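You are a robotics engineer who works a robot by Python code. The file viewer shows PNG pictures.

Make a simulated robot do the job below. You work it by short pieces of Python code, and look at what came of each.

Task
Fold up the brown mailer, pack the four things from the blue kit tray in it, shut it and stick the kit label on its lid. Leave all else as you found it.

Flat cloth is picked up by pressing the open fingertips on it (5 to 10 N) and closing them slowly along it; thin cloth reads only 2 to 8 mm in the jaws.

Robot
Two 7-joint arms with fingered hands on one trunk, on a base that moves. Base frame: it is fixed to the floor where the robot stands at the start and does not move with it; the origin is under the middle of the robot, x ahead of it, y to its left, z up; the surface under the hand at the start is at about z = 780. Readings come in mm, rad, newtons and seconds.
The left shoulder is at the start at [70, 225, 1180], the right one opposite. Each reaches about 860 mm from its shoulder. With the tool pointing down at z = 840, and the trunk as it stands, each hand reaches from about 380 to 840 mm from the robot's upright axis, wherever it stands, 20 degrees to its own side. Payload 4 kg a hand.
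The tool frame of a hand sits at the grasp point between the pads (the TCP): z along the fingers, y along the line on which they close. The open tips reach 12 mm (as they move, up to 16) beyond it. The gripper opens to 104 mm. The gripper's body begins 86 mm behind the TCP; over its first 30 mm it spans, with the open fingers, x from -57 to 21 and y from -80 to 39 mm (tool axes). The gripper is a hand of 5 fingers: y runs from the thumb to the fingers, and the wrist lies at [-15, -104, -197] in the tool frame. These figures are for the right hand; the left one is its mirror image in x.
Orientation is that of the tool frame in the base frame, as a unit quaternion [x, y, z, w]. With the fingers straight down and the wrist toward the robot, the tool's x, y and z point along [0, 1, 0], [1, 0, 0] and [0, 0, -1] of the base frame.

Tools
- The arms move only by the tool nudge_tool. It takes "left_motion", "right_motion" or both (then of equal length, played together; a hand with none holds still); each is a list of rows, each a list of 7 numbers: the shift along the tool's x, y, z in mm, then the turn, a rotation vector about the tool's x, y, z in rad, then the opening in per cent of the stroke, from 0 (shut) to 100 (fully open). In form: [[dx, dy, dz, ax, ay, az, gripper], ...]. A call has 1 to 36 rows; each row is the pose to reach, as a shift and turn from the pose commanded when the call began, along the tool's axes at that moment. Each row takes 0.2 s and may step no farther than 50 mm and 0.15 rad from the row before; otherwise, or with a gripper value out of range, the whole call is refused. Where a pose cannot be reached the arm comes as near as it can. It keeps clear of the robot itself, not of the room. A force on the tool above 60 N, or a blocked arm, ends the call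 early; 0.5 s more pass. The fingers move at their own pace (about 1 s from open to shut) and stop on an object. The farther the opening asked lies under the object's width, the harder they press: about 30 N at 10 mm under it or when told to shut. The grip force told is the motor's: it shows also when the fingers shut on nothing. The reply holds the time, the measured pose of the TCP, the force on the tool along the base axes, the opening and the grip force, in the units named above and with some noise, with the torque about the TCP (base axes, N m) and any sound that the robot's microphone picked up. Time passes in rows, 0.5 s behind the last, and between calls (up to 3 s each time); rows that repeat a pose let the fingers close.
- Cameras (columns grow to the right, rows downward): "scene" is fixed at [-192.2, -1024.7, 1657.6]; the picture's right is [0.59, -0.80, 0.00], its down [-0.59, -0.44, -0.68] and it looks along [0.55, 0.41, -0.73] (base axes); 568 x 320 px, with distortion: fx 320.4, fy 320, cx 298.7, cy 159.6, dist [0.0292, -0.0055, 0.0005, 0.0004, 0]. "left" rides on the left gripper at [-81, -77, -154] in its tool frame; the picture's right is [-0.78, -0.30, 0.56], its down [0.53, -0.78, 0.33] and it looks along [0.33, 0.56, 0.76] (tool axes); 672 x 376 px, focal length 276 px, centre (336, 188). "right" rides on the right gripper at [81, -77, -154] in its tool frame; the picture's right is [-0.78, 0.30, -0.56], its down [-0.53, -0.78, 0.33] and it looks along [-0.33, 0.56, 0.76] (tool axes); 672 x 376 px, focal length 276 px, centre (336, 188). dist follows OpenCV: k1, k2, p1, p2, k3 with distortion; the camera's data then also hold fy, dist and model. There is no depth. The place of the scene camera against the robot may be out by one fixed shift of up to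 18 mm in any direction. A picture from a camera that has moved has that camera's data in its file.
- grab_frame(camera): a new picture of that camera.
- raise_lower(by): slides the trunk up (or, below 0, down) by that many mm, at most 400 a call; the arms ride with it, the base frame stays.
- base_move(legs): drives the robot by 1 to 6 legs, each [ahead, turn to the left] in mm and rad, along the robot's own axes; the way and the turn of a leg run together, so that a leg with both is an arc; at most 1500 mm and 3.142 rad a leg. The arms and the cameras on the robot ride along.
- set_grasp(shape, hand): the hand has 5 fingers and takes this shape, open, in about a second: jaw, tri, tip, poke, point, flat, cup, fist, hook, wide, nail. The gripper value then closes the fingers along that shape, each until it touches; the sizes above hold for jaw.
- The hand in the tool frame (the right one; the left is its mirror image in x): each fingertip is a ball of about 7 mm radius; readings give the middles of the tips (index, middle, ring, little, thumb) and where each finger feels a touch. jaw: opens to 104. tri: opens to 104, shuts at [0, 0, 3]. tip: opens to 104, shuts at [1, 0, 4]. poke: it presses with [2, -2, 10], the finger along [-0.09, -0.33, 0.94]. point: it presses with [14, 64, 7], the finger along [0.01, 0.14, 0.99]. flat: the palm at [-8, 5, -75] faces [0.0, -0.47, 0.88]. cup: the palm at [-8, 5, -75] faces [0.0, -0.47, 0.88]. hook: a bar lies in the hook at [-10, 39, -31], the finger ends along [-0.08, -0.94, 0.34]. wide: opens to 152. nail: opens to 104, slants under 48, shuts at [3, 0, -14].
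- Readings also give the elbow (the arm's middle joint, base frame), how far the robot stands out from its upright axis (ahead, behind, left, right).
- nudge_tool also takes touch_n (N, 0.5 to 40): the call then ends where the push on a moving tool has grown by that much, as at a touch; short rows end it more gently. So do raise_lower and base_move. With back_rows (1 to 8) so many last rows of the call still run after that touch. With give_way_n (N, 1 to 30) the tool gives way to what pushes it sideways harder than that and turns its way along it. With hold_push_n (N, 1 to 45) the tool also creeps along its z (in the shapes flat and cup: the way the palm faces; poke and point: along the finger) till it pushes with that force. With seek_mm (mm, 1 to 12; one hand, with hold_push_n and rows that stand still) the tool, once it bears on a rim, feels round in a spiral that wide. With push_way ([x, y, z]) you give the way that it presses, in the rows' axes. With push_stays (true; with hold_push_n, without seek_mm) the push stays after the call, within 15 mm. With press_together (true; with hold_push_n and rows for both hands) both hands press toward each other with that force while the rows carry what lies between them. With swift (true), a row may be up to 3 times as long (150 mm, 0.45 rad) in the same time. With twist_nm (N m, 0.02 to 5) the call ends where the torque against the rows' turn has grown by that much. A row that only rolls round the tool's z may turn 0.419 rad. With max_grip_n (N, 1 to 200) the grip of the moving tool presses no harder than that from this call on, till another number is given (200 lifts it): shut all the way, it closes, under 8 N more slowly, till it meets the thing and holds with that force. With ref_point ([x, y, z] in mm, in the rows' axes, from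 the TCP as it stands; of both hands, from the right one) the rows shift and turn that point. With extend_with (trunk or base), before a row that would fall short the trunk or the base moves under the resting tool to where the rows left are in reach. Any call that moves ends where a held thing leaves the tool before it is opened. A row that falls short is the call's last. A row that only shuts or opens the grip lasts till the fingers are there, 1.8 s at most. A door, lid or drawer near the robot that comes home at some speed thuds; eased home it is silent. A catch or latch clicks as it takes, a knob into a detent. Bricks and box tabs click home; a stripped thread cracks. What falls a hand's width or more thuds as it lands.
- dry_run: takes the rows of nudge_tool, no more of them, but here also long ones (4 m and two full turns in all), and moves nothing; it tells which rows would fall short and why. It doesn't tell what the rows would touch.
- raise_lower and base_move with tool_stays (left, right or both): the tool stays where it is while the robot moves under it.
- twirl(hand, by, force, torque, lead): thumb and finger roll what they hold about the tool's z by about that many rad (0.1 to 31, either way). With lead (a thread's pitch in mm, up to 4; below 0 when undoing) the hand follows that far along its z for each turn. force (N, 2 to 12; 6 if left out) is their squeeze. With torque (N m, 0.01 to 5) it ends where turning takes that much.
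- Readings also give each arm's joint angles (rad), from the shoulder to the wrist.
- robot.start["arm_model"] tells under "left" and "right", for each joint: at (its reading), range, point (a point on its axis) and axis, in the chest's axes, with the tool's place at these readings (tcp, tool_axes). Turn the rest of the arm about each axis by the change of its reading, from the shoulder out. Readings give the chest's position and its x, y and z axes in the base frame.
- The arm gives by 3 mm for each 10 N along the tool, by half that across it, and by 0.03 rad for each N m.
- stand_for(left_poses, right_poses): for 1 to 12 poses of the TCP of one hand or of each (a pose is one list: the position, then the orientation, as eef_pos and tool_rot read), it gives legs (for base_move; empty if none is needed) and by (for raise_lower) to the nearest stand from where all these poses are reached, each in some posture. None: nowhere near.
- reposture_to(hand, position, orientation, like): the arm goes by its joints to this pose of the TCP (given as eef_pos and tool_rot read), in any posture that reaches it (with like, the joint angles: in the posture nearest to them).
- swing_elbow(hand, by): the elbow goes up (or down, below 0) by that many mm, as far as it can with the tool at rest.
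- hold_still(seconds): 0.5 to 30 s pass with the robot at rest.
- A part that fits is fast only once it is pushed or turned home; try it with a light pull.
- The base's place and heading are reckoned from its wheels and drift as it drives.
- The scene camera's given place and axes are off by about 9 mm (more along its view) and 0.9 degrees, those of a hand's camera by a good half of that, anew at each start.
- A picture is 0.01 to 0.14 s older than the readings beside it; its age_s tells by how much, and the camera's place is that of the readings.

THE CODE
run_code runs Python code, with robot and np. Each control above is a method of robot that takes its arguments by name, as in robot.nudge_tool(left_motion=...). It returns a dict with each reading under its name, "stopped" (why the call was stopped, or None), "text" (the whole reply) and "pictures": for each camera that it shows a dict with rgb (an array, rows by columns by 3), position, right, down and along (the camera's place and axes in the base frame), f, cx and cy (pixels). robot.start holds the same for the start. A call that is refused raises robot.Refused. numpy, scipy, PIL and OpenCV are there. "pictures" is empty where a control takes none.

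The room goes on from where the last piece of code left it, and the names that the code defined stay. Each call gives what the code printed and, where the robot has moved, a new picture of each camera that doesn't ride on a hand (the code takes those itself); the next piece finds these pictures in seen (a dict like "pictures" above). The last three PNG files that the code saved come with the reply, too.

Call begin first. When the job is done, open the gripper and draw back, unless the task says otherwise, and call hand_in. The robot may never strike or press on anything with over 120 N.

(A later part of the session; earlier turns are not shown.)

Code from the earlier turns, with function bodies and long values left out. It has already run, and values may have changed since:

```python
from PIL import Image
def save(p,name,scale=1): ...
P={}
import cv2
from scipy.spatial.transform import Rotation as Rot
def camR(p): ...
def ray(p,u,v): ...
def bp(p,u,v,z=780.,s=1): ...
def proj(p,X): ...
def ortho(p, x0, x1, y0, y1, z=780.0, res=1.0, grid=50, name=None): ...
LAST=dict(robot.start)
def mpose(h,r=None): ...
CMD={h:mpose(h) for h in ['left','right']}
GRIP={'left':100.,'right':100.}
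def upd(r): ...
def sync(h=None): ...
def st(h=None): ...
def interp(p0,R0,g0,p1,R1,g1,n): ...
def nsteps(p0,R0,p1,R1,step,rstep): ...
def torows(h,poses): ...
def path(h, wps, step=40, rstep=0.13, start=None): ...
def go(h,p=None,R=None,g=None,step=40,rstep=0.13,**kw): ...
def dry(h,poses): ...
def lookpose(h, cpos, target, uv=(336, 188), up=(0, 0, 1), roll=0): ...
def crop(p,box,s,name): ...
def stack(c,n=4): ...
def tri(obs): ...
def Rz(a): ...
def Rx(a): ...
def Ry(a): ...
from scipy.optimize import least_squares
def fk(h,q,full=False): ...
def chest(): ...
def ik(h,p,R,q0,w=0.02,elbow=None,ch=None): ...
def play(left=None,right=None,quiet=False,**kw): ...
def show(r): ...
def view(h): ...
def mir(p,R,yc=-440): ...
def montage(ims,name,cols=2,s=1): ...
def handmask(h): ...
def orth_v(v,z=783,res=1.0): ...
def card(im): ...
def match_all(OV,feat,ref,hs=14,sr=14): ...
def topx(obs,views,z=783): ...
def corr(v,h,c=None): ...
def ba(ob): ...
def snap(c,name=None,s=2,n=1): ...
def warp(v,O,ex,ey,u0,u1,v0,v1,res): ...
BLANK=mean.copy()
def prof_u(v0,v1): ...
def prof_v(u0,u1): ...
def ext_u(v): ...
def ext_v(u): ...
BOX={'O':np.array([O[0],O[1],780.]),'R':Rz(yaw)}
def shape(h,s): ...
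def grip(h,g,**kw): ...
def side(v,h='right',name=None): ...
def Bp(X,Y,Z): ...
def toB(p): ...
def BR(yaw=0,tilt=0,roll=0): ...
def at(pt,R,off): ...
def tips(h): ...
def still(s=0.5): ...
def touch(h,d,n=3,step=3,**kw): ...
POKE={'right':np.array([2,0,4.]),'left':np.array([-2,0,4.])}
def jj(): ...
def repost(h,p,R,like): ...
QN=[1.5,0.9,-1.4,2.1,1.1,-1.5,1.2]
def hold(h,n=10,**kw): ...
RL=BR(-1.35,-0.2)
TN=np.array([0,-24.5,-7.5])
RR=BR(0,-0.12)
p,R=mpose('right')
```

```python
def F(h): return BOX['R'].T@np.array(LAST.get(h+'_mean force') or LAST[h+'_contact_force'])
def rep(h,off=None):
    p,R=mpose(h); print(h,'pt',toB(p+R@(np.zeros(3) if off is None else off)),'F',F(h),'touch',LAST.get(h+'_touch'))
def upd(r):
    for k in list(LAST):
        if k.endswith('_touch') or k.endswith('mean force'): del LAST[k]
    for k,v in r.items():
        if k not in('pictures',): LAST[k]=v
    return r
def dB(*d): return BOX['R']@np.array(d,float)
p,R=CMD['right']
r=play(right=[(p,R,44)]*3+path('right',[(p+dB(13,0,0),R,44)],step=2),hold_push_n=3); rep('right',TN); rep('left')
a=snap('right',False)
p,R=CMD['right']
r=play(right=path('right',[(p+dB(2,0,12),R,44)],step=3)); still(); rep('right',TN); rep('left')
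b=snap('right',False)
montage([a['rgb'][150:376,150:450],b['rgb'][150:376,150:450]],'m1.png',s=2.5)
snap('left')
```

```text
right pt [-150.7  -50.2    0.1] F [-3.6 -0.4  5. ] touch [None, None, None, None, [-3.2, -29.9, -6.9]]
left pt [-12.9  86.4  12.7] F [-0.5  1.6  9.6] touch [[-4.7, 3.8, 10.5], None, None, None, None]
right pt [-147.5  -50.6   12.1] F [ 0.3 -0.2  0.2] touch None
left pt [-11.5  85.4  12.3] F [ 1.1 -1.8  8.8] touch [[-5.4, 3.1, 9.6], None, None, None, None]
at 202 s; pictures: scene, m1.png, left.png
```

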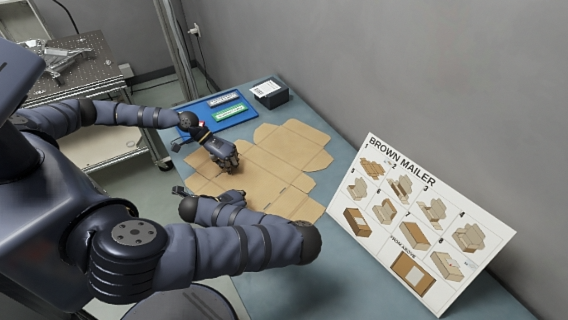

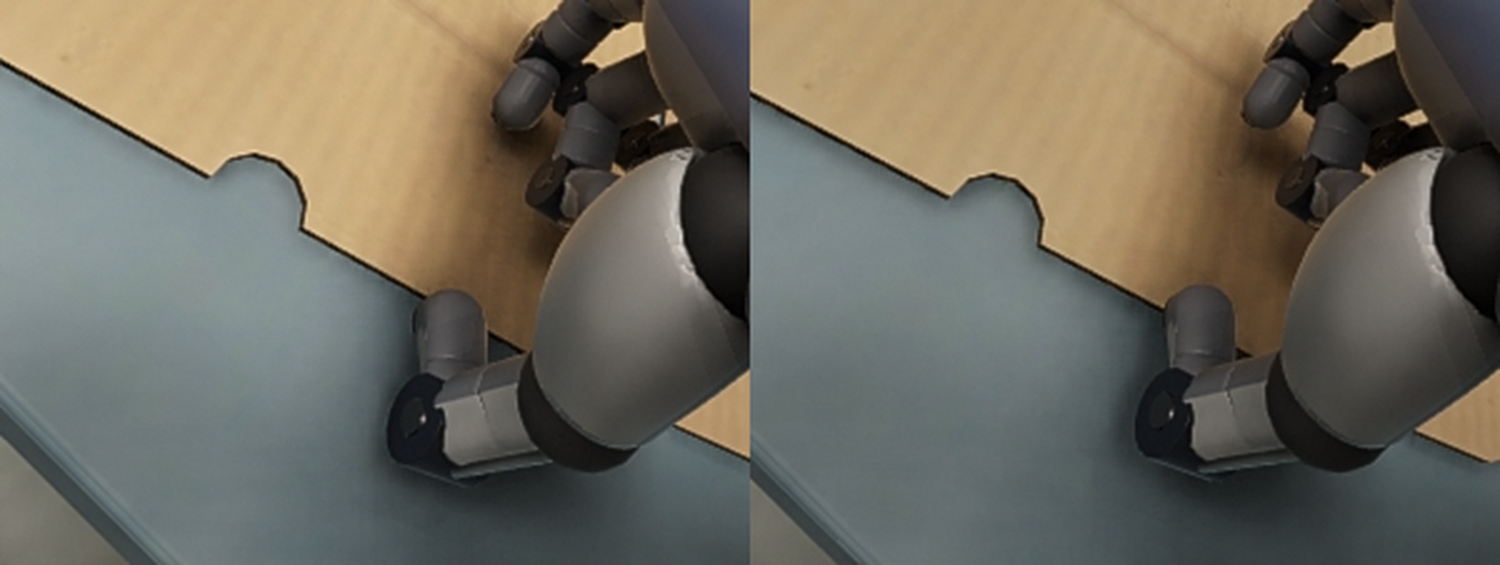

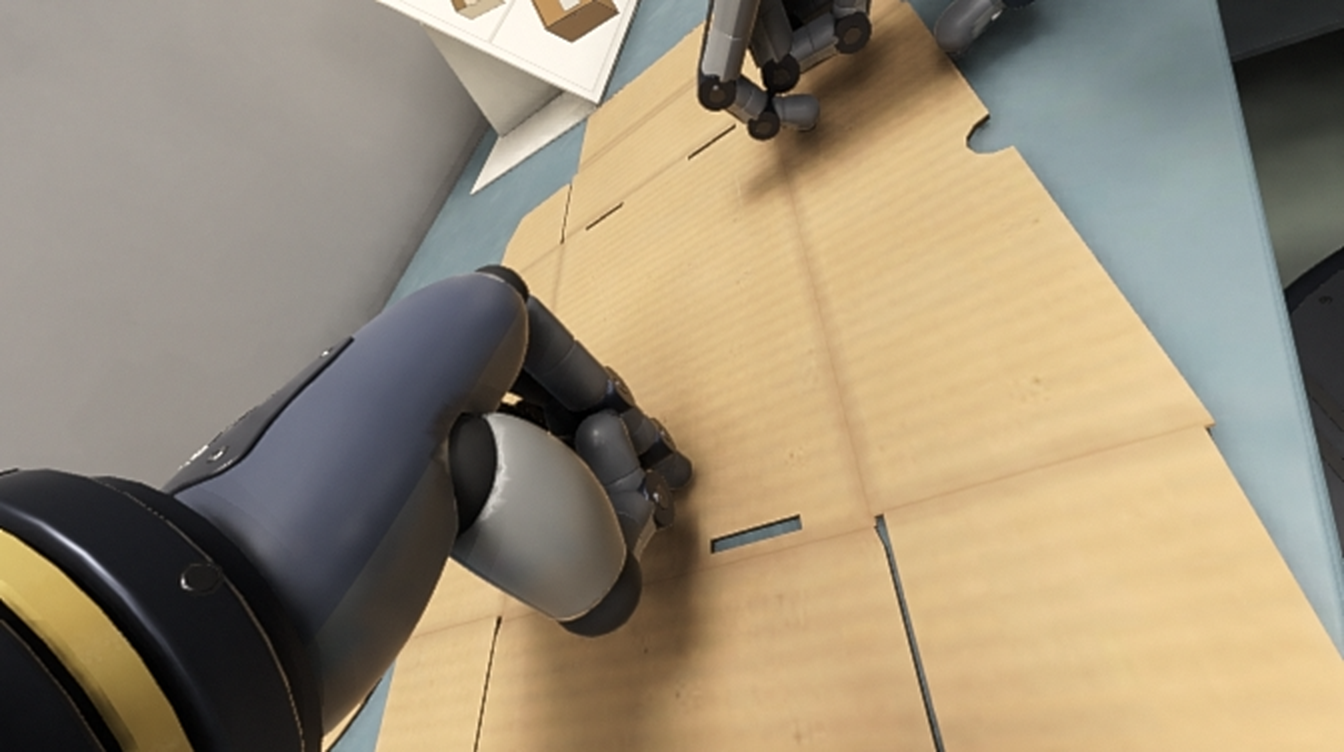

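```python
PAN={}
def addp(n,par,c,ax,poly): PAN[n]=dict(par=par,c=np.array([*c,1.]),ax=np.array([*ax,0.]),poly=np.array([[a,b,1.] for a,b in poly]))
addp('base',None,(0,0),(1,0),[(-77.5,-120.5),(-77.5,120.5),(77.5,120.5),(77.5,-120.5)])
addp('F','base',(-77.5,0),(0,1),[(-77.5,-117.5),(-153,-117.5),(-153,-10.5),(-146,-8),(-142.5,0),(-146,8),(-153,10.5),(-153,117.5),(-77.5,117.5)])
addp('B','base',(77.5,0),(0,-1),[(77.5,-117.5),(152.5,-117.5),(152.5,117.5),(77.5,117.5)])
addp('L','B',(152.5,0),(0,-1),[(152.5,-110),(303.5,-110),(303.5,110),(152.5,110)])
addp('T','L',(303.5,0),(0,-1),[(303.5,-105),(352,-105),(367,-99),(374,-84),(374,84),(367,99),(352,105),(303.5,105)])
for s,n in ((1,'l'),(-1,'r')):
    ear=[(80.5,117.5),(80.5,187),(85,191),(134,191),(147,166),(150.5,117.5)]
    addp('FE'+n,'F',(0,s*117.5),(s,0),[(-a,s*b) for a,b in ear])
    addp('BE'+n,'B',(0,s*117.5),(s,0),[(a,s*b) for a,b in ear])
    addp('D'+n,'L',(0,s*110),(s,0),[(a,s*b) for a,b in [(154.5,110),(157,122),(167,139),(190,158),(220,176),(274,176),(296,110)]])
    addp('S'+n,'base',(0,s*120.5),(s,0),[(-78,s*120.5),(-78,s*195.5),(78,s*195.5),(78,s*120.5)])
    addp('R'+n,'S'+n,(0,s*195.5),(s,0),[(-75,s*195.5),(-74.5,s*202.5),(74.5,s*202.5),(75,s*195.5)])
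    addp('I'+n,'R'+n,(0,s*202.5),(s,0),[(-74.5,s*202.5),(-72,s*275.5),(72,s*275.5),(74.5,s*202.5)])
ANG={n:0. for n in PAN if n!='base'}
def ptf(n,ang):
    if n=='base': return np.eye(3),np.zeros(3)
    P_=PAN[n]; R,t=ptf(P_['par'],ang); Ri=Rot.from_rotvec(P_['ax']*np.radians(ang[n])).as_matrix()
    return R@Ri, t+R@(P_['c']-Ri@P_['c'])
def ppt(n,X,Y,z=1,ang=None):
    R,t=ptf(n,ang or ANG); return R@np.array([X,Y,z],float)+t
def wpoly(n,ang=None,box=None):
    box=box or BOX; R,t=ptf(n,ang or ANG); return (PAN[n]['poly']@R.T+t)@box['R'].T+box['O']
def overlay(v,name=None,s=2,ang=None,box=None,only=None,cropbox=None):
    im=np.ascontiguousarray(np.array(Image.fromarray(v['rgb']).resize((int(v['rgb'].shape[1]*s),int(v['rgb'].shape[0]*s)),Image.LANCZOS)))
    ov=im.copy()
    for n in PAN:
        if only and n not in only: continue
        W=wpoly(n,ang,box)
        for a,b in zip(W,np.roll(W,-1,0)):
            X=a+(b-a)*np.linspace(0,1,8)[:,None]; X=X[(X-v['position'])@v['along']>20]
            if len(X)<2: continue
            uv=((proj(v,X)+.5)*s-.5)
            cv2.polylines(ov,[np.clip(uv*16,-1e6,1e6).astype(np.int32)],False,(255,0,0) if n=='base' else (0,255,0),1,cv2.LINE_AA,4)
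    im=cv2.addWeighted(ov,.6,im,.4,0)
    if cropbox: im=im[cropbox[1]:cropbox[3],cropbox[0]:cropbox[2]]
    if name: Image.fromarray(im).save(name+'.png')
    return im
def fit(obs,free=(),pose=True,s=2,apply=True,full=False):
    # obs: (view, panel, X, Y, u, v) corner points   or (view,panel,(X0,Y0),(X1,Y1),u,v) point on a line
    def unpack(x):
        ang=dict(ANG); 
        for i,n in enumerate(free): ang[n]=x[6+i]
        box={'O':BOX['O']+x[[0,1,3]],'R':Rot.from_rotvec([x[4]/100,x[5]/100,x[2]/100]).as_matrix()@BOX['R']}
        return ang,box
    def f(x):
        ang,box=unpack(x); r=[]
        for v,n,A,B,u,w in obs:
            uv=(np.array([u,w])+.5)/s-.5
            if np.isscalar(A):
                r+=list(proj(v,box['R']@ppt(n,A,B,1,ang)+box['O'])[0]-uv)
            else:
                a=box['R']@ppt(n,*A,1,ang)+box['O']-v['position']; b=box['R']@ppt(n,*B,1,ang)+box['O']-v['position']
                nn=np.cross(a,b); nn/=np.linalg.norm(nn); r.append(v['f']*nn@ray(v,*uv))
        return np.r_[r,x[:3]*(0.01 if pose else 100),x[3:6]*(0.01 if full else 100),(x[6:]-x0[6:])*0.002]
    x0=np.r_[np.zeros(6),[ANG[n] for n in free]]
    so=least_squares(f,x0); ang,box=unpack(so.x)
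    print('d',so.x[:6],'yaw %.1f'%np.degrees(np.arctan2(box['R'][1,0],box['R'][0,0])),{n:round(ang[n],1) for n in free},'res',so.fun[:-6-len(free)])
    if apply:
        ANG.update(ang)
        if pose and not full:
            BOX['O']=np.array([box['O'][0],box['O'][1],BOX['O'][2]]); BOX['R']=Rz(np.arctan2(box['R'][1,0],box['R'][0,0]))
    return ang,box
overlay(P['left'],'left');overlay(P['right'],'right');
```

```text
at 202 s; pictures: left.png, right.png
```

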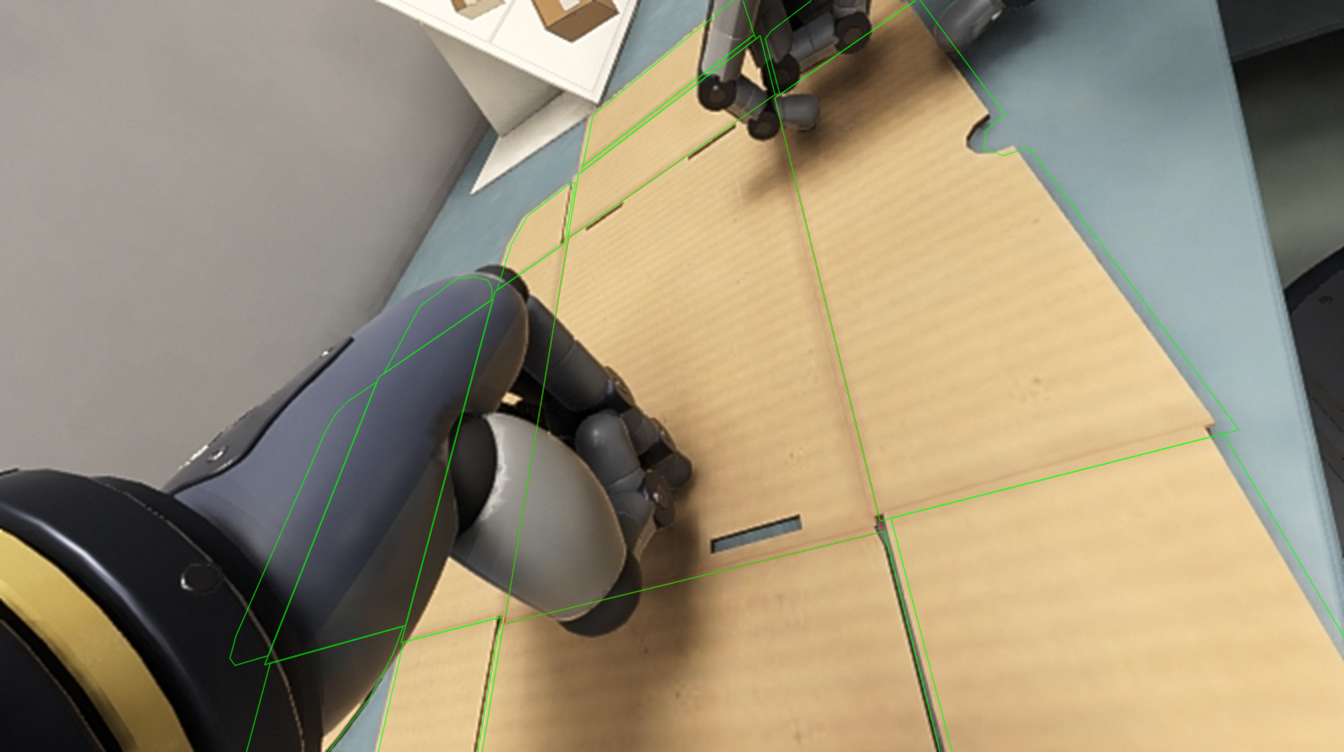

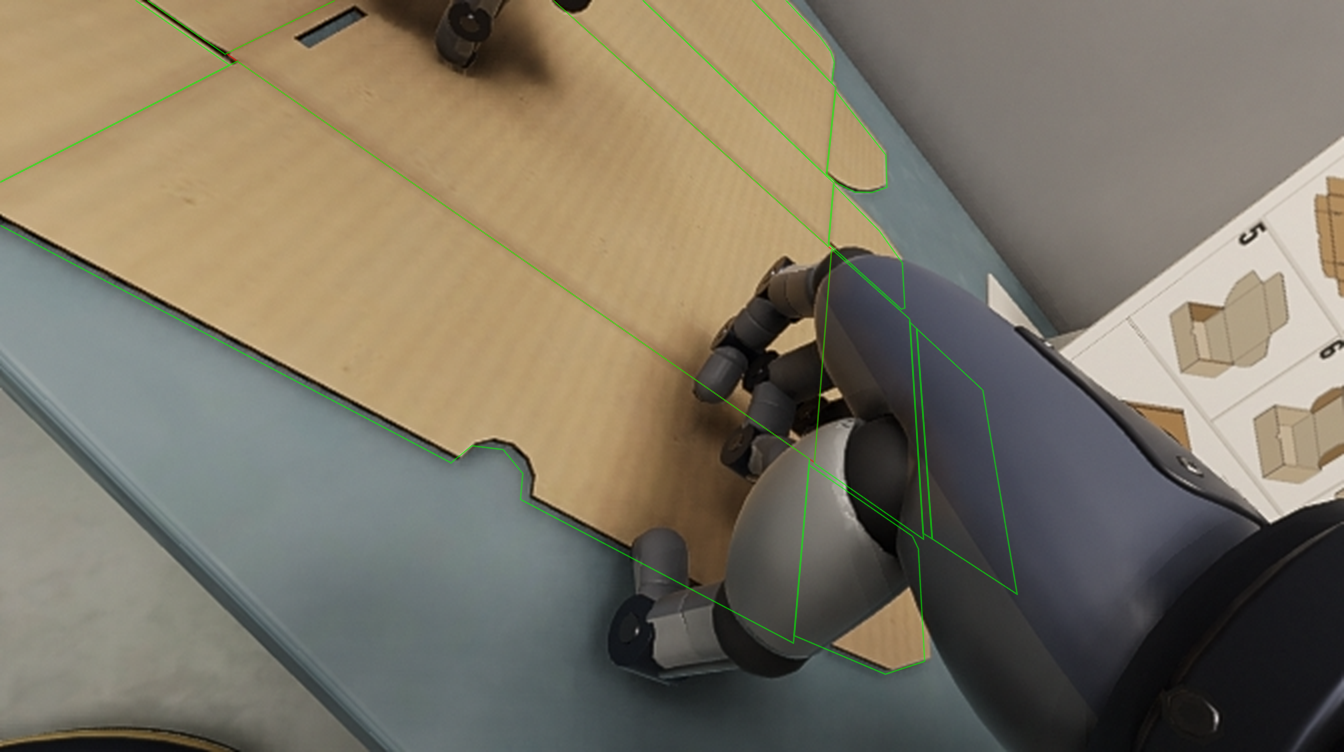

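```python
hold('left',18)
RR=BR(0,-0.05)
play(right=path('right',[(at(Bp(-158,-50,12),RR,TN),RR,44),(at(Bp(-158,-50,3),RR,TN),RR,44)],step=6))
ims=[]
p,R=CMD['right']
r=play(right=[(p,R,44)]*3,hold_push_n=3); rep('right',TN)
for i in range(5):
    p,R=CMD['right']
    r=play(right=path('right',[(p+dB(3,0,0),R,44)],step=1.5),hold_push_n=3); rep('right',TN); print(tips('right')[[0,4]].ravel())
    ims.append(snap('right',False)['rgb'][190:340,220:400])
rep('left')
montage(ims,'m1.png',cols=3,s=2.6)
v=snap('left',False); crop(v,(380,0,540,100),8,'left.png')
```

```text
right pt [-156.2  -51.     0.1] F [ 0.2 -0.1  1.2] touch [[5.2, 26.8, -6.5], None, None, None, [-2.0, -24.6, -6.5]]
right pt [-153.7  -51.2    1. ] F [-1.8 -0.1  4.4] touch [[5.1, 25.7, -7.4], None, None, None, [-2.6, -24.4, -6.8]]
[-101.2  -50.8   11.7 -158.7  -50.1    8. ]
right pt [-151.3  -49.9    1.4] F [-0.8 -0.7  2.5] touch [[4.0, 27.4, -6.1], None, None, None, None]
[ -97.1  -49.    10.7 -156.3  -48.8    8.4]
right pt [-148.5  -50.1    1.9] F [-1.8 -1.1  3.4] touch [[3.8, 27.4, -5.8], None, None, None, [-1.5, -24.8, -7.0]]
[ -94.3  -49.2   11.2 -155.1  -49.3    8.5]
right pt [-146.9  -50.5    1.8] F [-5.4 -2.2  3.8] touch [[5.1, 27.1, -4.7], None, None, None, [-1.7, -26.7, -6.6]]
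[ -92.6  -49.8   10.  -154.5  -49.     7.9]
>> stopped in row 3 (right hand): the held thing left the tool; the commanded pose is now the measured one
STOPPED stopped in row 3 (right hand): the held thing left the tool; the commanded pose is now the measured one
right pt [-144.8  -49.9    0.7] F [ 0.  -0.5  1.3] touch [None, None, None, None, [-1.9, -25.9, -6.2]]
[ -91.   -48.6    9.4 -151.5  -49.3    7.2]
left pt [-11.3  87.7  13.4] F [-1.2  4.4 21.2] touch [[-4.8, 4.9, 11.3], None, None, None, None]
at 212 s; pictures: scene, m1.png, left.png
```

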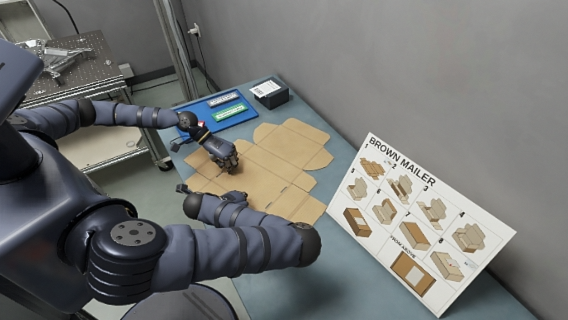

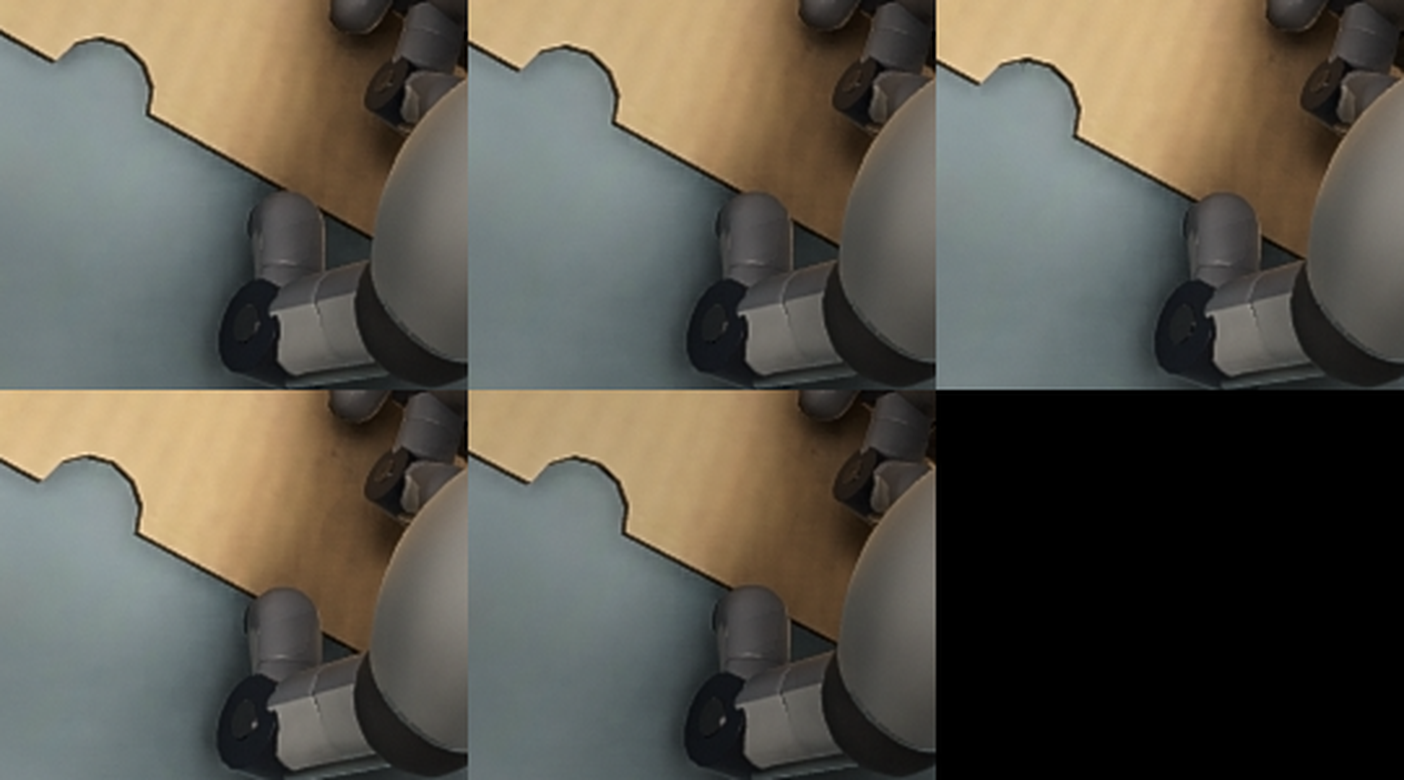

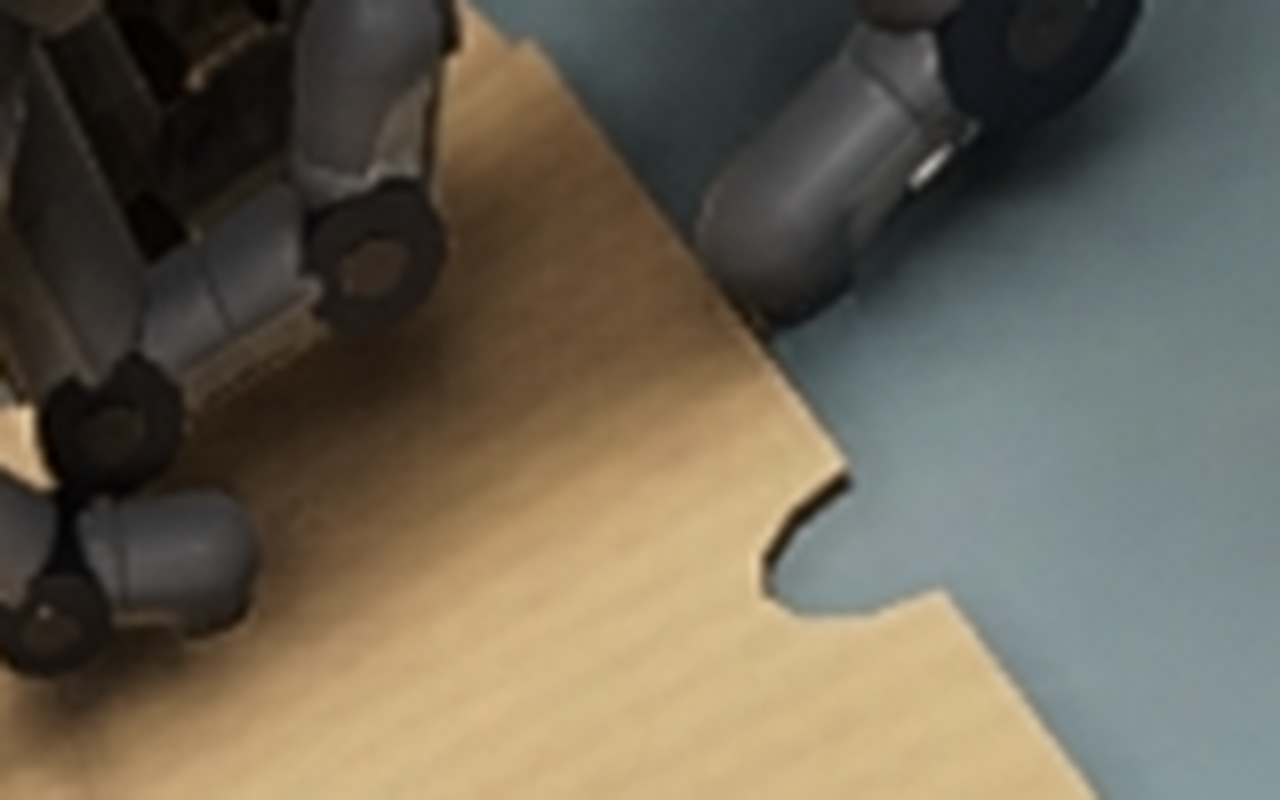

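```python
ims=[]
p0,R0=CMD['right']; pt=p0+R0@TN
for dz,dx,t in [(3,0.7,-0.09),(7,1.5,-0.12),(13,3,-0.14)]:
    RR=BR(0,t)
    play(right=path('right',[(at(pt+dB(dx,0,dz),RR,TN),RR,44)],step=2)); still(); rep('right',TN)
    v=snap('left',False); ims.append(v['rgb'][0:100,380:540])
montage(ims,'m1.png',cols=3,s=3)
snap('right');
```

```text
right pt [-143.1  -51.5    2.4] F [-0.5 -0.3  0. ] touch [None, None, None, None, [-2.3, -24.8, -5.8]]
right pt [-143.4  -50.5    8.5] F [-0.1 -0.1 -0.1] touch None
right pt [-140.   -49.9   14.2] F [ 0.1 -0.  -0.1] touch None
at 217 s; pictures: scene, m1.png, right.png
```

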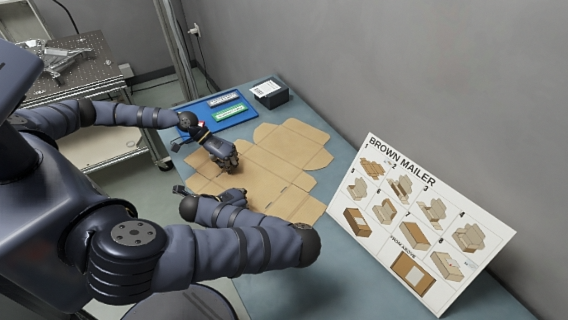

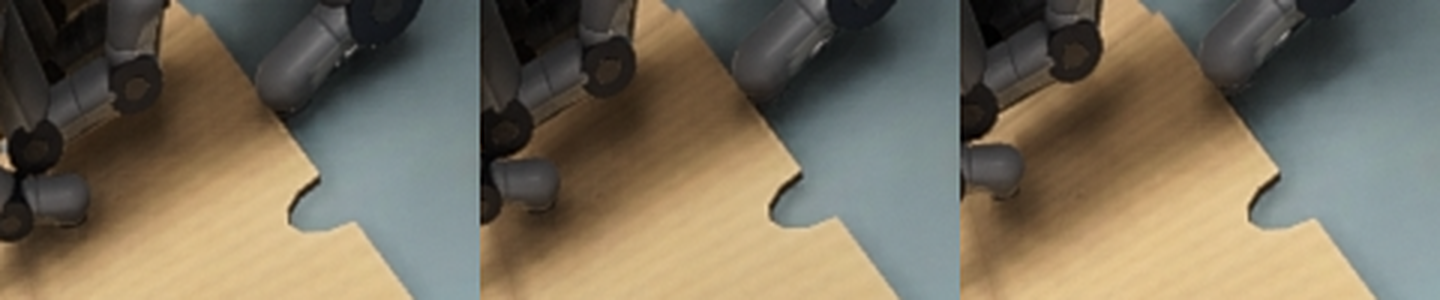

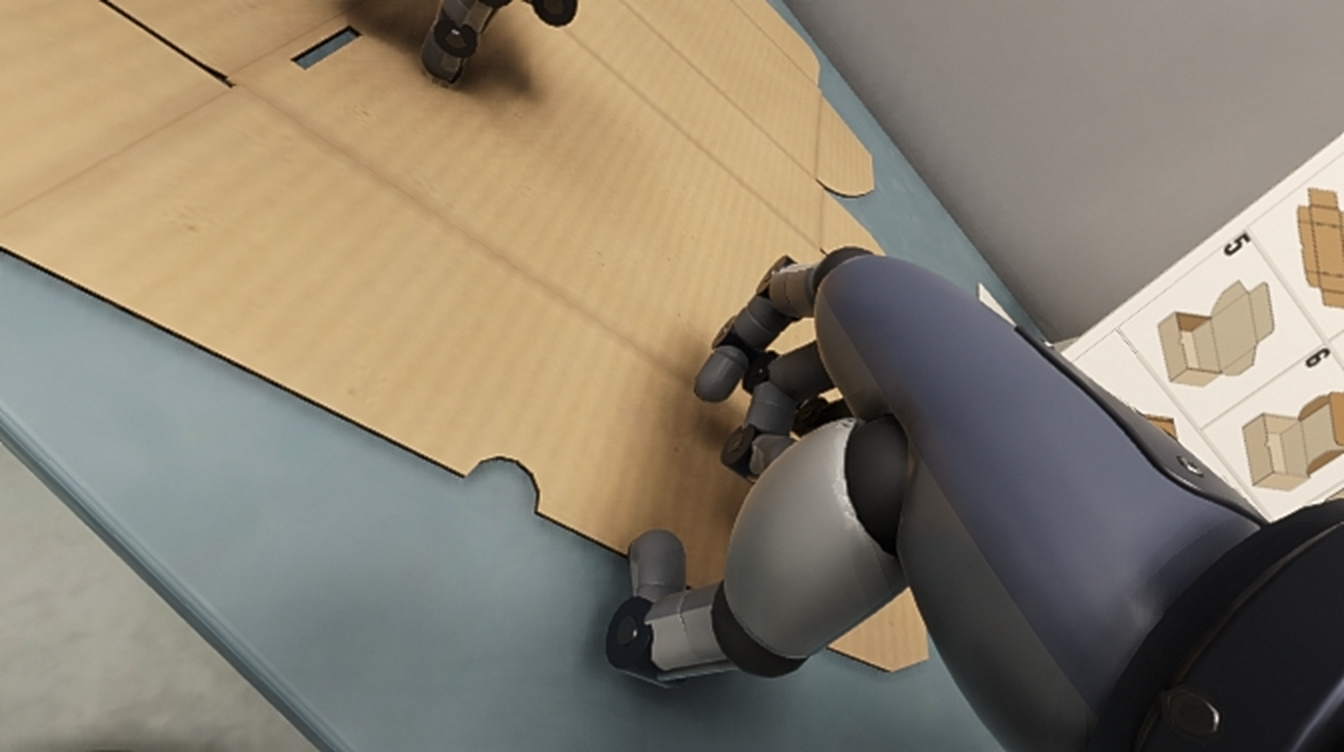

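```python
BC=card(BLANK)
SLOTS=[(41,114.5),(-41,114.5),(41,-114.5),(-41,-114.5)]
FLATF=SLOTS+[(-143,0),(79,120),(79,-120),(-79,120),(-79,-120),(152,115),(152,-115),(274,176),(274,-176),(72,275),(72,-275),(-72,275),(-72,-275),(-134,191),(-134,-191),(134,191),(134,-191),(79,192),(79,-192),(-79,192),(-79,-192)]
def autobase(views,feats=SLOTS,sr=16,thr=0.8,apply=True):
    A=[];B=[]
    for v in views:
        im,m,dist=warp(v,Bp(0,0,2),-BOX['R'][:,1],BOX['R'][:,0],-300,300,-170,400,0.5); c=card(im)
        for X,Y in feats:
            u=int(round((300-Y)*2)); w=int(round((400-X)*2)); hu,hv=(14,42) if (X,Y) in SLOTS else (24,24); s2=sr*2
            if u-hu-s2<0 or w-hv-s2<0 or u+hu+s2>=c.shape[1] or w+hv+s2>=c.shape[0]: continue
            res=cv2.matchTemplate(c[w-hv-s2:w+hv+s2+1,u-hu-s2:u+hu+s2+1],BC[w-hv:w+hv+1,u-hu:u+hu+1],cv2.TM_CCOEFF_NORMED)
            j,i=np.unravel_index(res.argmax(),res.shape); uu=u+i-s2; ww=w+j-s2
            if res.max()<thr or not m[ww-hv:ww+hv,uu-hu:uu+hu].all() or min(i,j)==0 or max(i,j)==2*s2: continue
            A.append((X,Y)); B.append((400-ww/2,300-uu/2))
    A=np.array(A);B=np.array(B)
    if len(A)<2: print('too few',A,B); return
    f=lambda x:((A@Rz(x[2]/100)[:2,:2].T+x[:2])-B).ravel()
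    so=least_squares(f,np.zeros(3),loss='soft_l1'); x=so.x
    print('n',len(A),'shift',x[:2],'deg %.2f'%np.degrees(x[2]/100),'res',np.linalg.norm(so.fun.reshape(-1,2),axis=1))
    if apply: BOX['O']=Bp(x[0],x[1],0); BOX['R']=BOX['R']@Rz(x[2]/100)
    print('O',BOX['O'],'yaw %.2f'%np.degrees(np.arctan2(BOX['R'][1,0],BOX['R'][0,0])))
RL=BR(-1.45,-0.2)
play(left=path('left',[(CMD['left'][0]+[0,0,25],None,None),(at(Bp(25,25,60),RL,POKE['left']),RL,None)]),right=path('right',[(CMD['right'][0]+dB(-25,0,60),None,None)]))
autobase([snap('left',False),snap('right',False)],FLATF)
overlay(P['left'],'left');overlay(P['right'],'right');
```

```text
WARN left off by [ -1.7   0.2 -13.3]
n 4 shift [ 6.9 -2. ] deg 1.86 res [0.5 1.  0.9 2.5]
O [ 276.6 -461.7  780. ] yaw -0.16
at 219 s; pictures: scene, left.png, right.png
```

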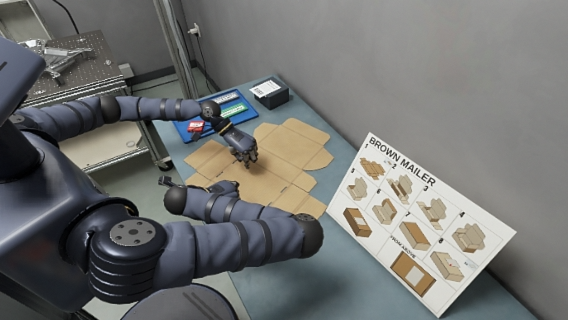

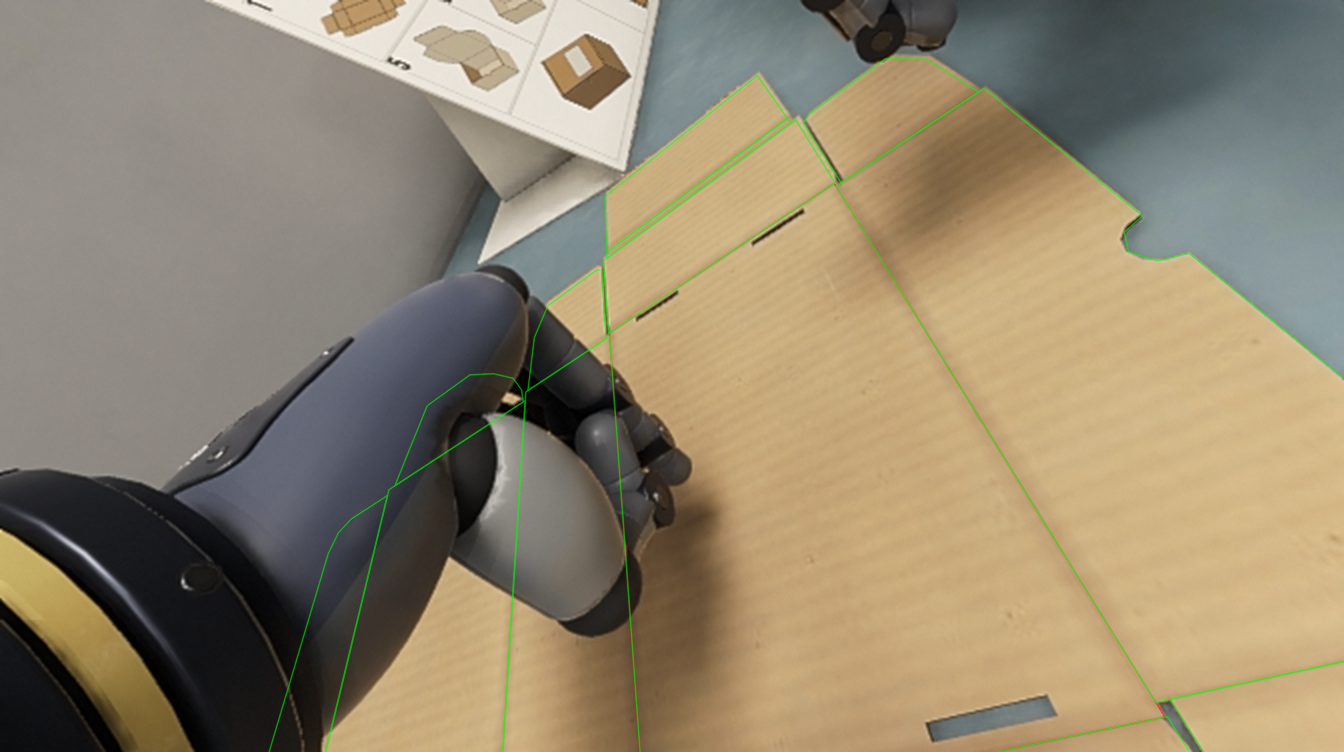

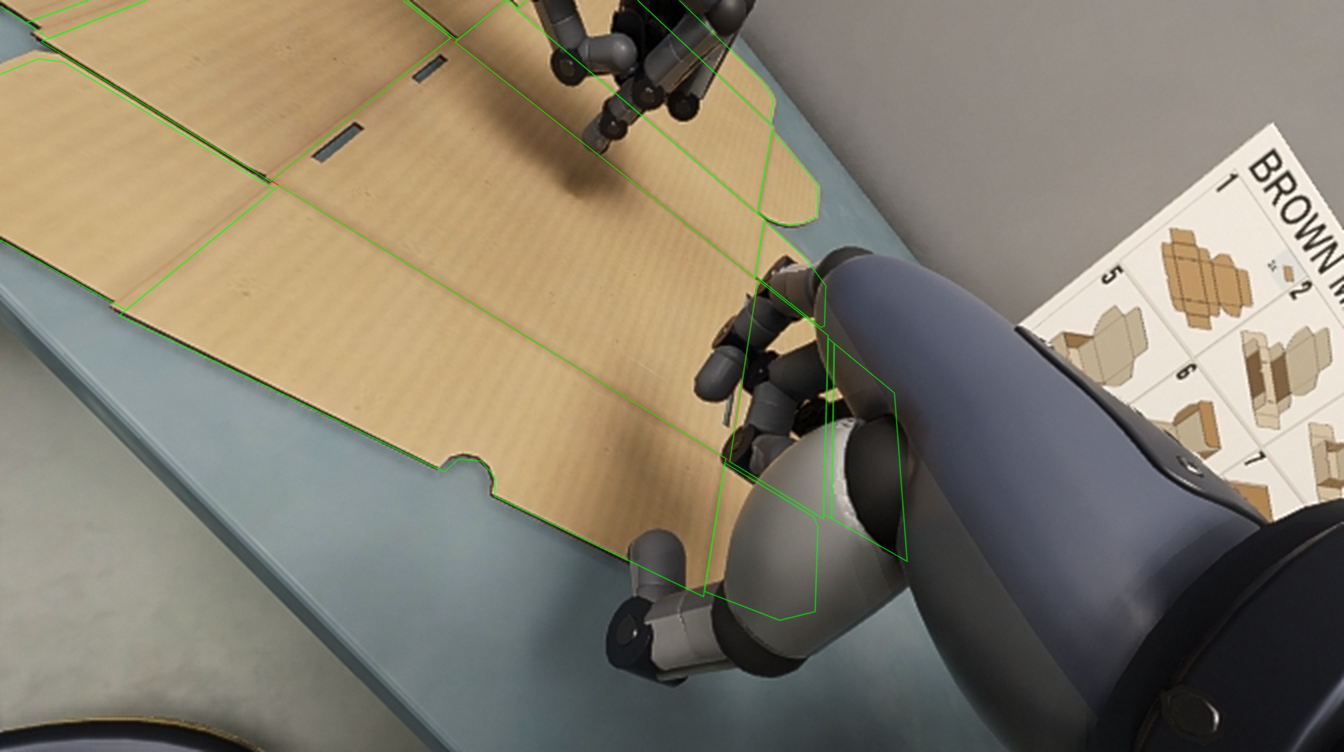

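```python
def goto(h,p=None,R=None,g=None,via=(),**kw):
    # free-air move with a correction for a stale commanded pose
    r=play(**{h:path(h,list(via)+[(p,R,g)],**{k:kw.pop(k) for k in('step','rstep') if k in kw})},**kw)
    if r['bad']: return r
    pt,Rt=CMD[h]; pm,Rm=mpose(h)
    if (np.linalg.norm(pm-pt)>3.5 or np.linalg.norm(Rot.from_matrix(Rm.T@Rt).as_rotvec())>0.02) and np.linalg.norm(LAST[h+'_contact_force'])<2.5:
        still(); pm,Rm=mpose(h)
        if np.linalg.norm(pm-pt)>2.5 or np.linalg.norm(Rot.from_matrix(Rm.T@Rt).as_rotvec())>0.015:
            sync(h); r=play(**{h:path(h,[(pt,Rt,None)])})
    return r
sync()
RL=BR(-1.45,-0.2)
goto('left',at(Bp(50,0,20),RL,POKE['left']),RL)
go('left',at(Bp(50,0,6),RL,POKE['left']),RL,step=4); still(); rep('left',POKE['left'])
p,R=CMD['left']
go('left',p+np.array([-32,10,0]),step=5); still(); rep('left',POKE['left'])
go('left',CMD['left'][0]+[0,0,50])
BOX['O']=BOX['O']+np.array([-28,9,0])
autobase([snap('left',False),snap('right',False)],FLATF,sr=22)
overlay(P['left'],'left');overlay(P['right'],'right');
```

```text
left pt [51.  -0.5  8.5] F [-0.6 -0.3  3. ] touch [[-5.3, 3.9, 11.1], None, None, None, None]
left pt [20.2 10.8  8.2] F [ 1.3 -1.1  4. ] touch [[-5.0, 4.9, 11.2], None, None, None, None]
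too few [] []
at 224 s; pictures: scene, left.png, right.png
```

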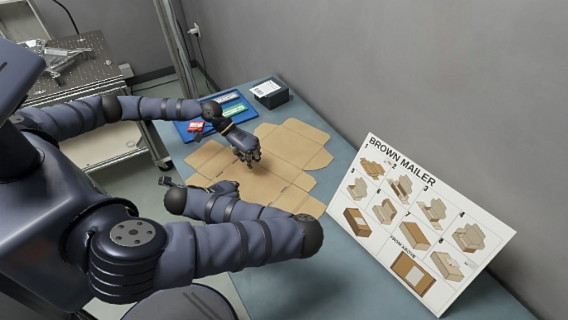

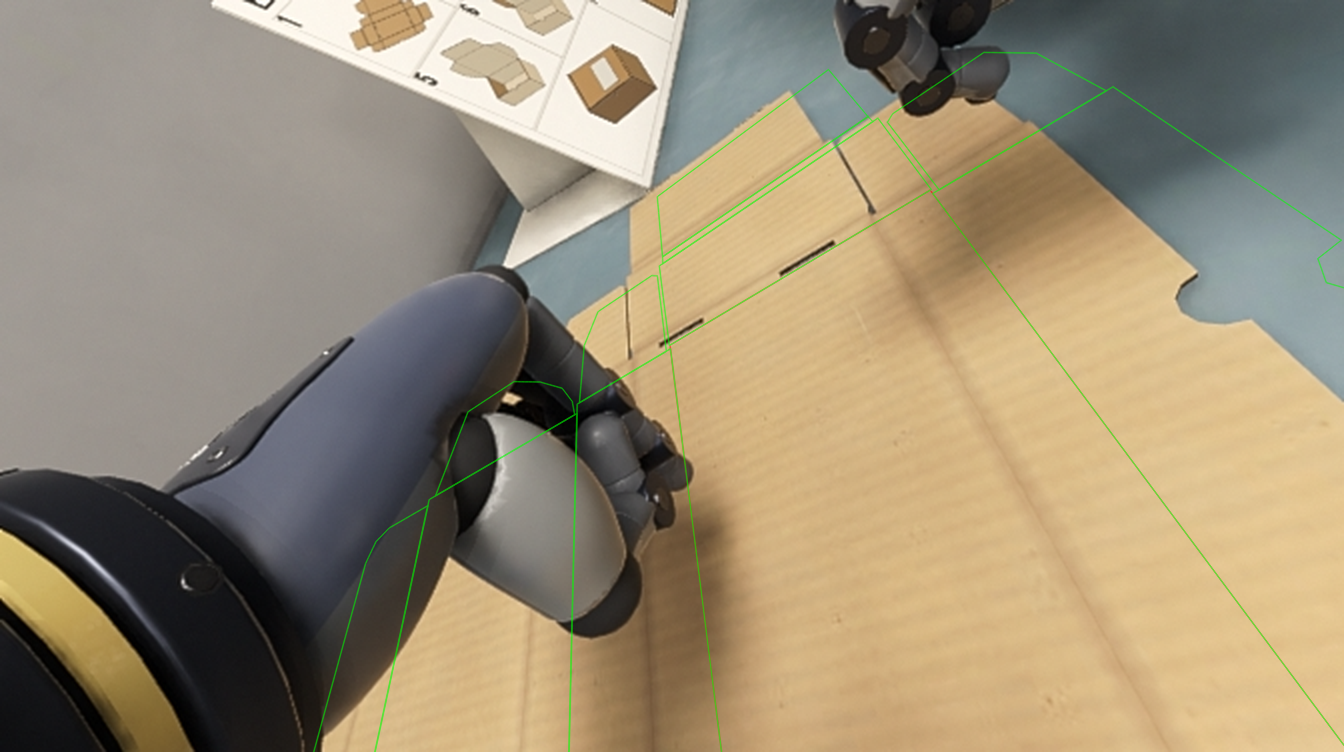

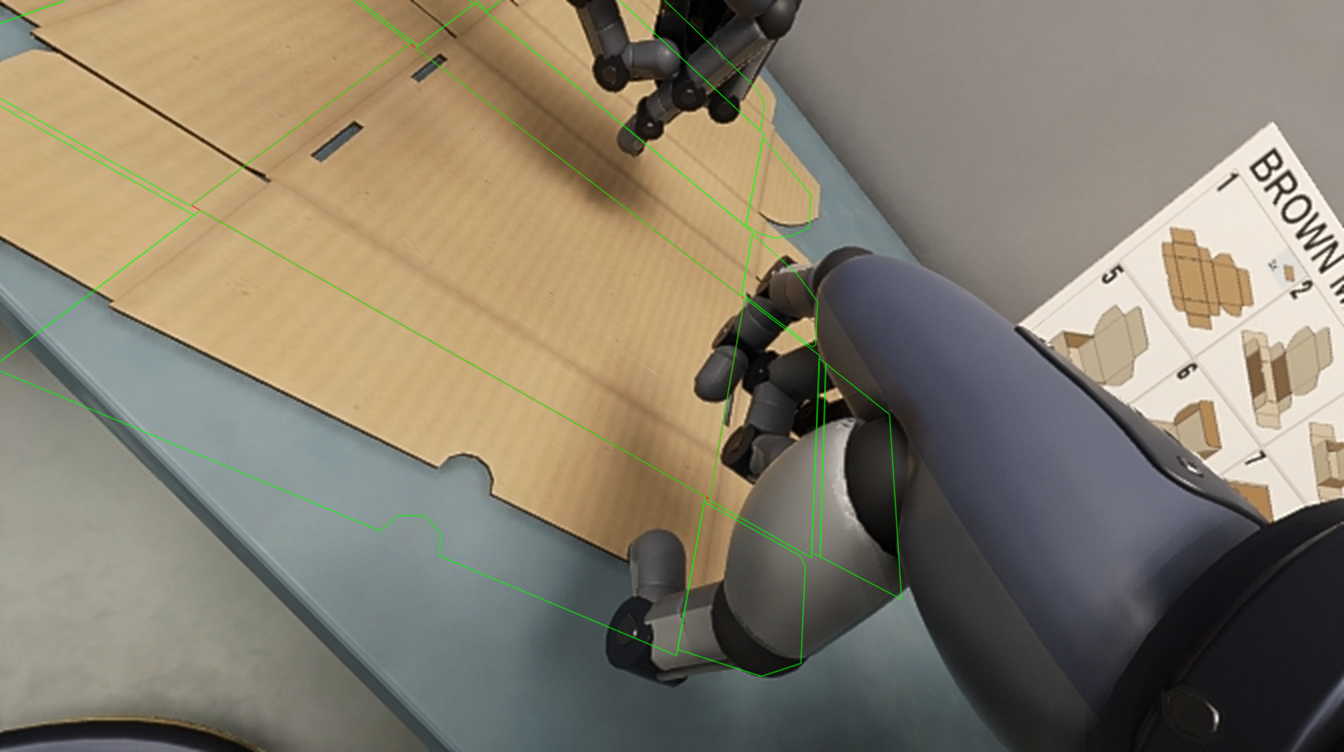

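```python
BOX['O']=BOX['O']-np.array([-28,9,0])
shape('left','jaw')
RL=BR(-1.5,0.0)
goto('left',Bp(45,0,25),RL,100)
go('left',Bp(45,0,9),RL,step=4); still(); rep('left')
p,R=CMD['left']
go('left',p+np.array([-32,10,0]),step=5); still(); rep('left')
go('left',CMD['left'][0]+[0,0,50])
BOX['O']=BOX['O']+np.array([-28,9,0])
autobase([snap('left',False),snap('right',False)],FLATF,sr=22)
overlay(P['left'],'left');overlay(P['right'],'right');
```

```text
left pt [45.6  2.1 13.7] F [-0.8  2.   6. ] touch [None, [9.4, 61.0, 11.1], None, None, None]
left pt [14.5 10.4 13.7] F [ 1.8 -1.6  6.1] touch [None, [9.1, 62.5, 11.0], None, None, None]
too few [] []
at 232 s; pictures: scene, left.png, right.png
```

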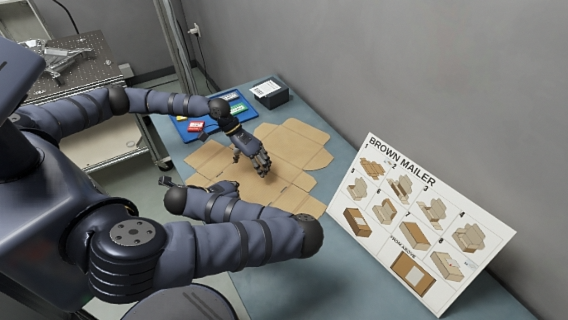

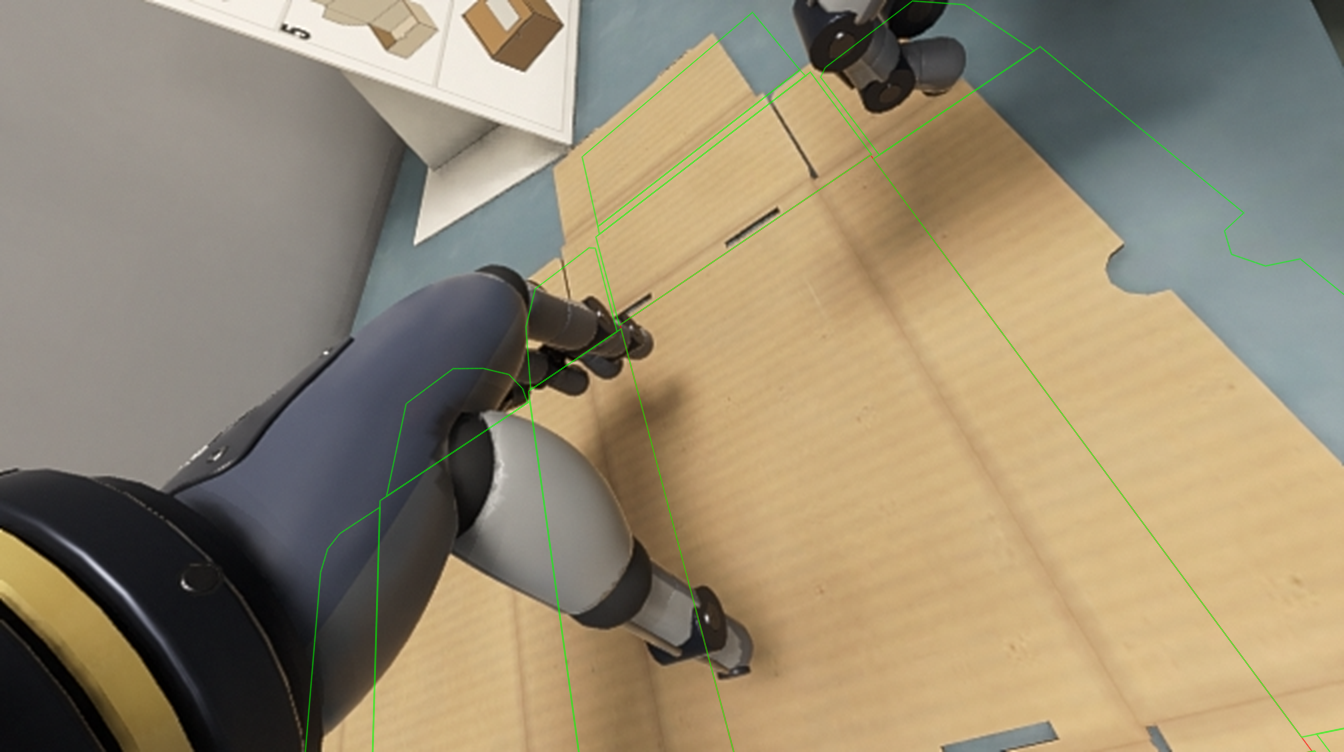

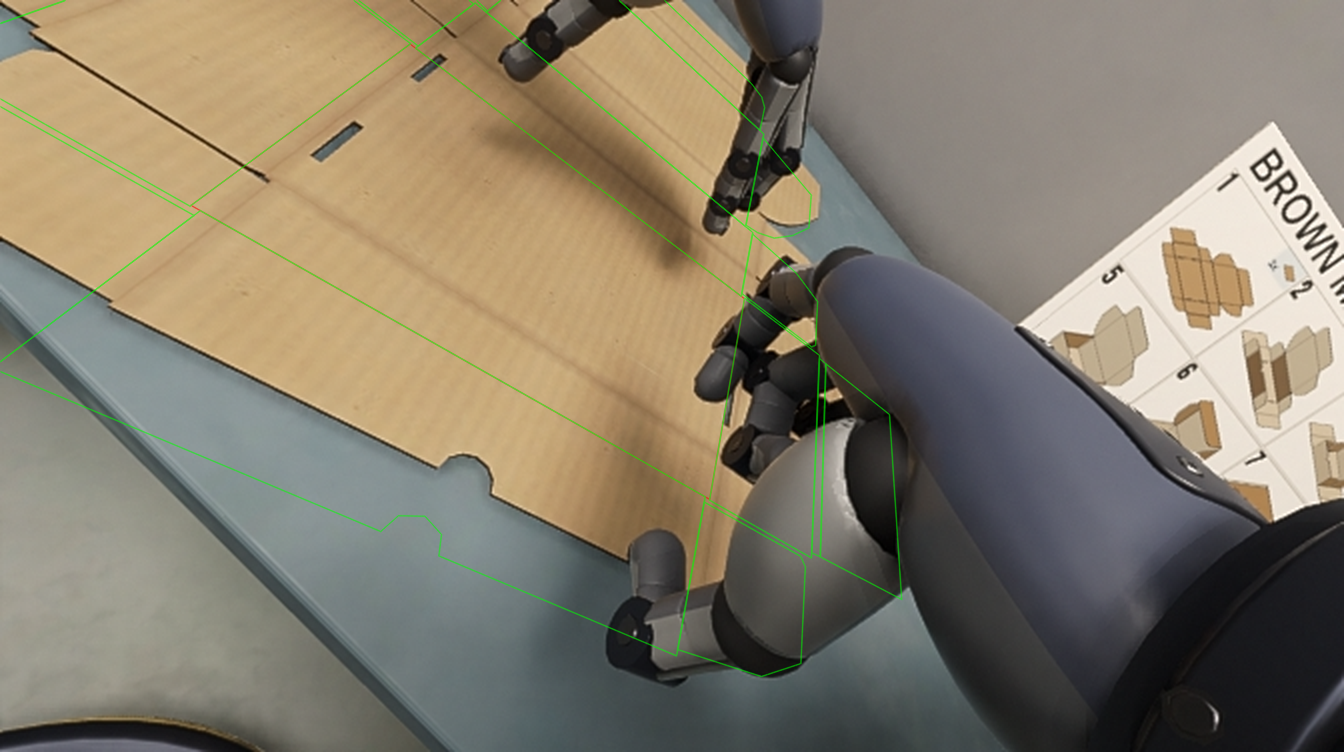

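```python
BOX['O']=BOX['O']-np.array([-28,9,0])
shape('left','wide')
RL=BR(-1.5,0.0)
goto('left',Bp(45,0,10),RL,100)
go('left',Bp(45,0,-9),RL,step=4); still(); rep('left'); print(tips('left'))
p,R=CMD['left']
go('left',p+np.array([-32,10,0]),step=5); still(); rep('left')
go('left',CMD['left'][0]+[0,0,60])
BOX['O']=BOX['O']+np.array([-28,9,0])
autobase([snap('left',False),snap('right',False)],FLATF,sr=22)
overlay(P['left'],'left');overlay(P['right'],'right');
```

```text
left pt [46.3  0.4 -3. ] F [-1.   2.3  6.6] touch [None, [9.4, 88.1, -7.4], None, None, [-0.7, -84.2, -7.7]]
[[ 45.7 -82.7  12. ]
 [ 63.4 -82.4  12. ]
 [ 79.2 -80.5  15. ]
 [ 97.7 -74.1  35.8]
 [ 40.8  84.3  10.6]]
left pt [15.8 10.4 -5. ] F [ 1.9 -0.1  6.3] touch [None, [9.0, 87.4, -5.6], None, None, [-0.3, -83.4, -8.1]]
too few [] []
at 241 s; pictures: scene, left.png, right.png
```

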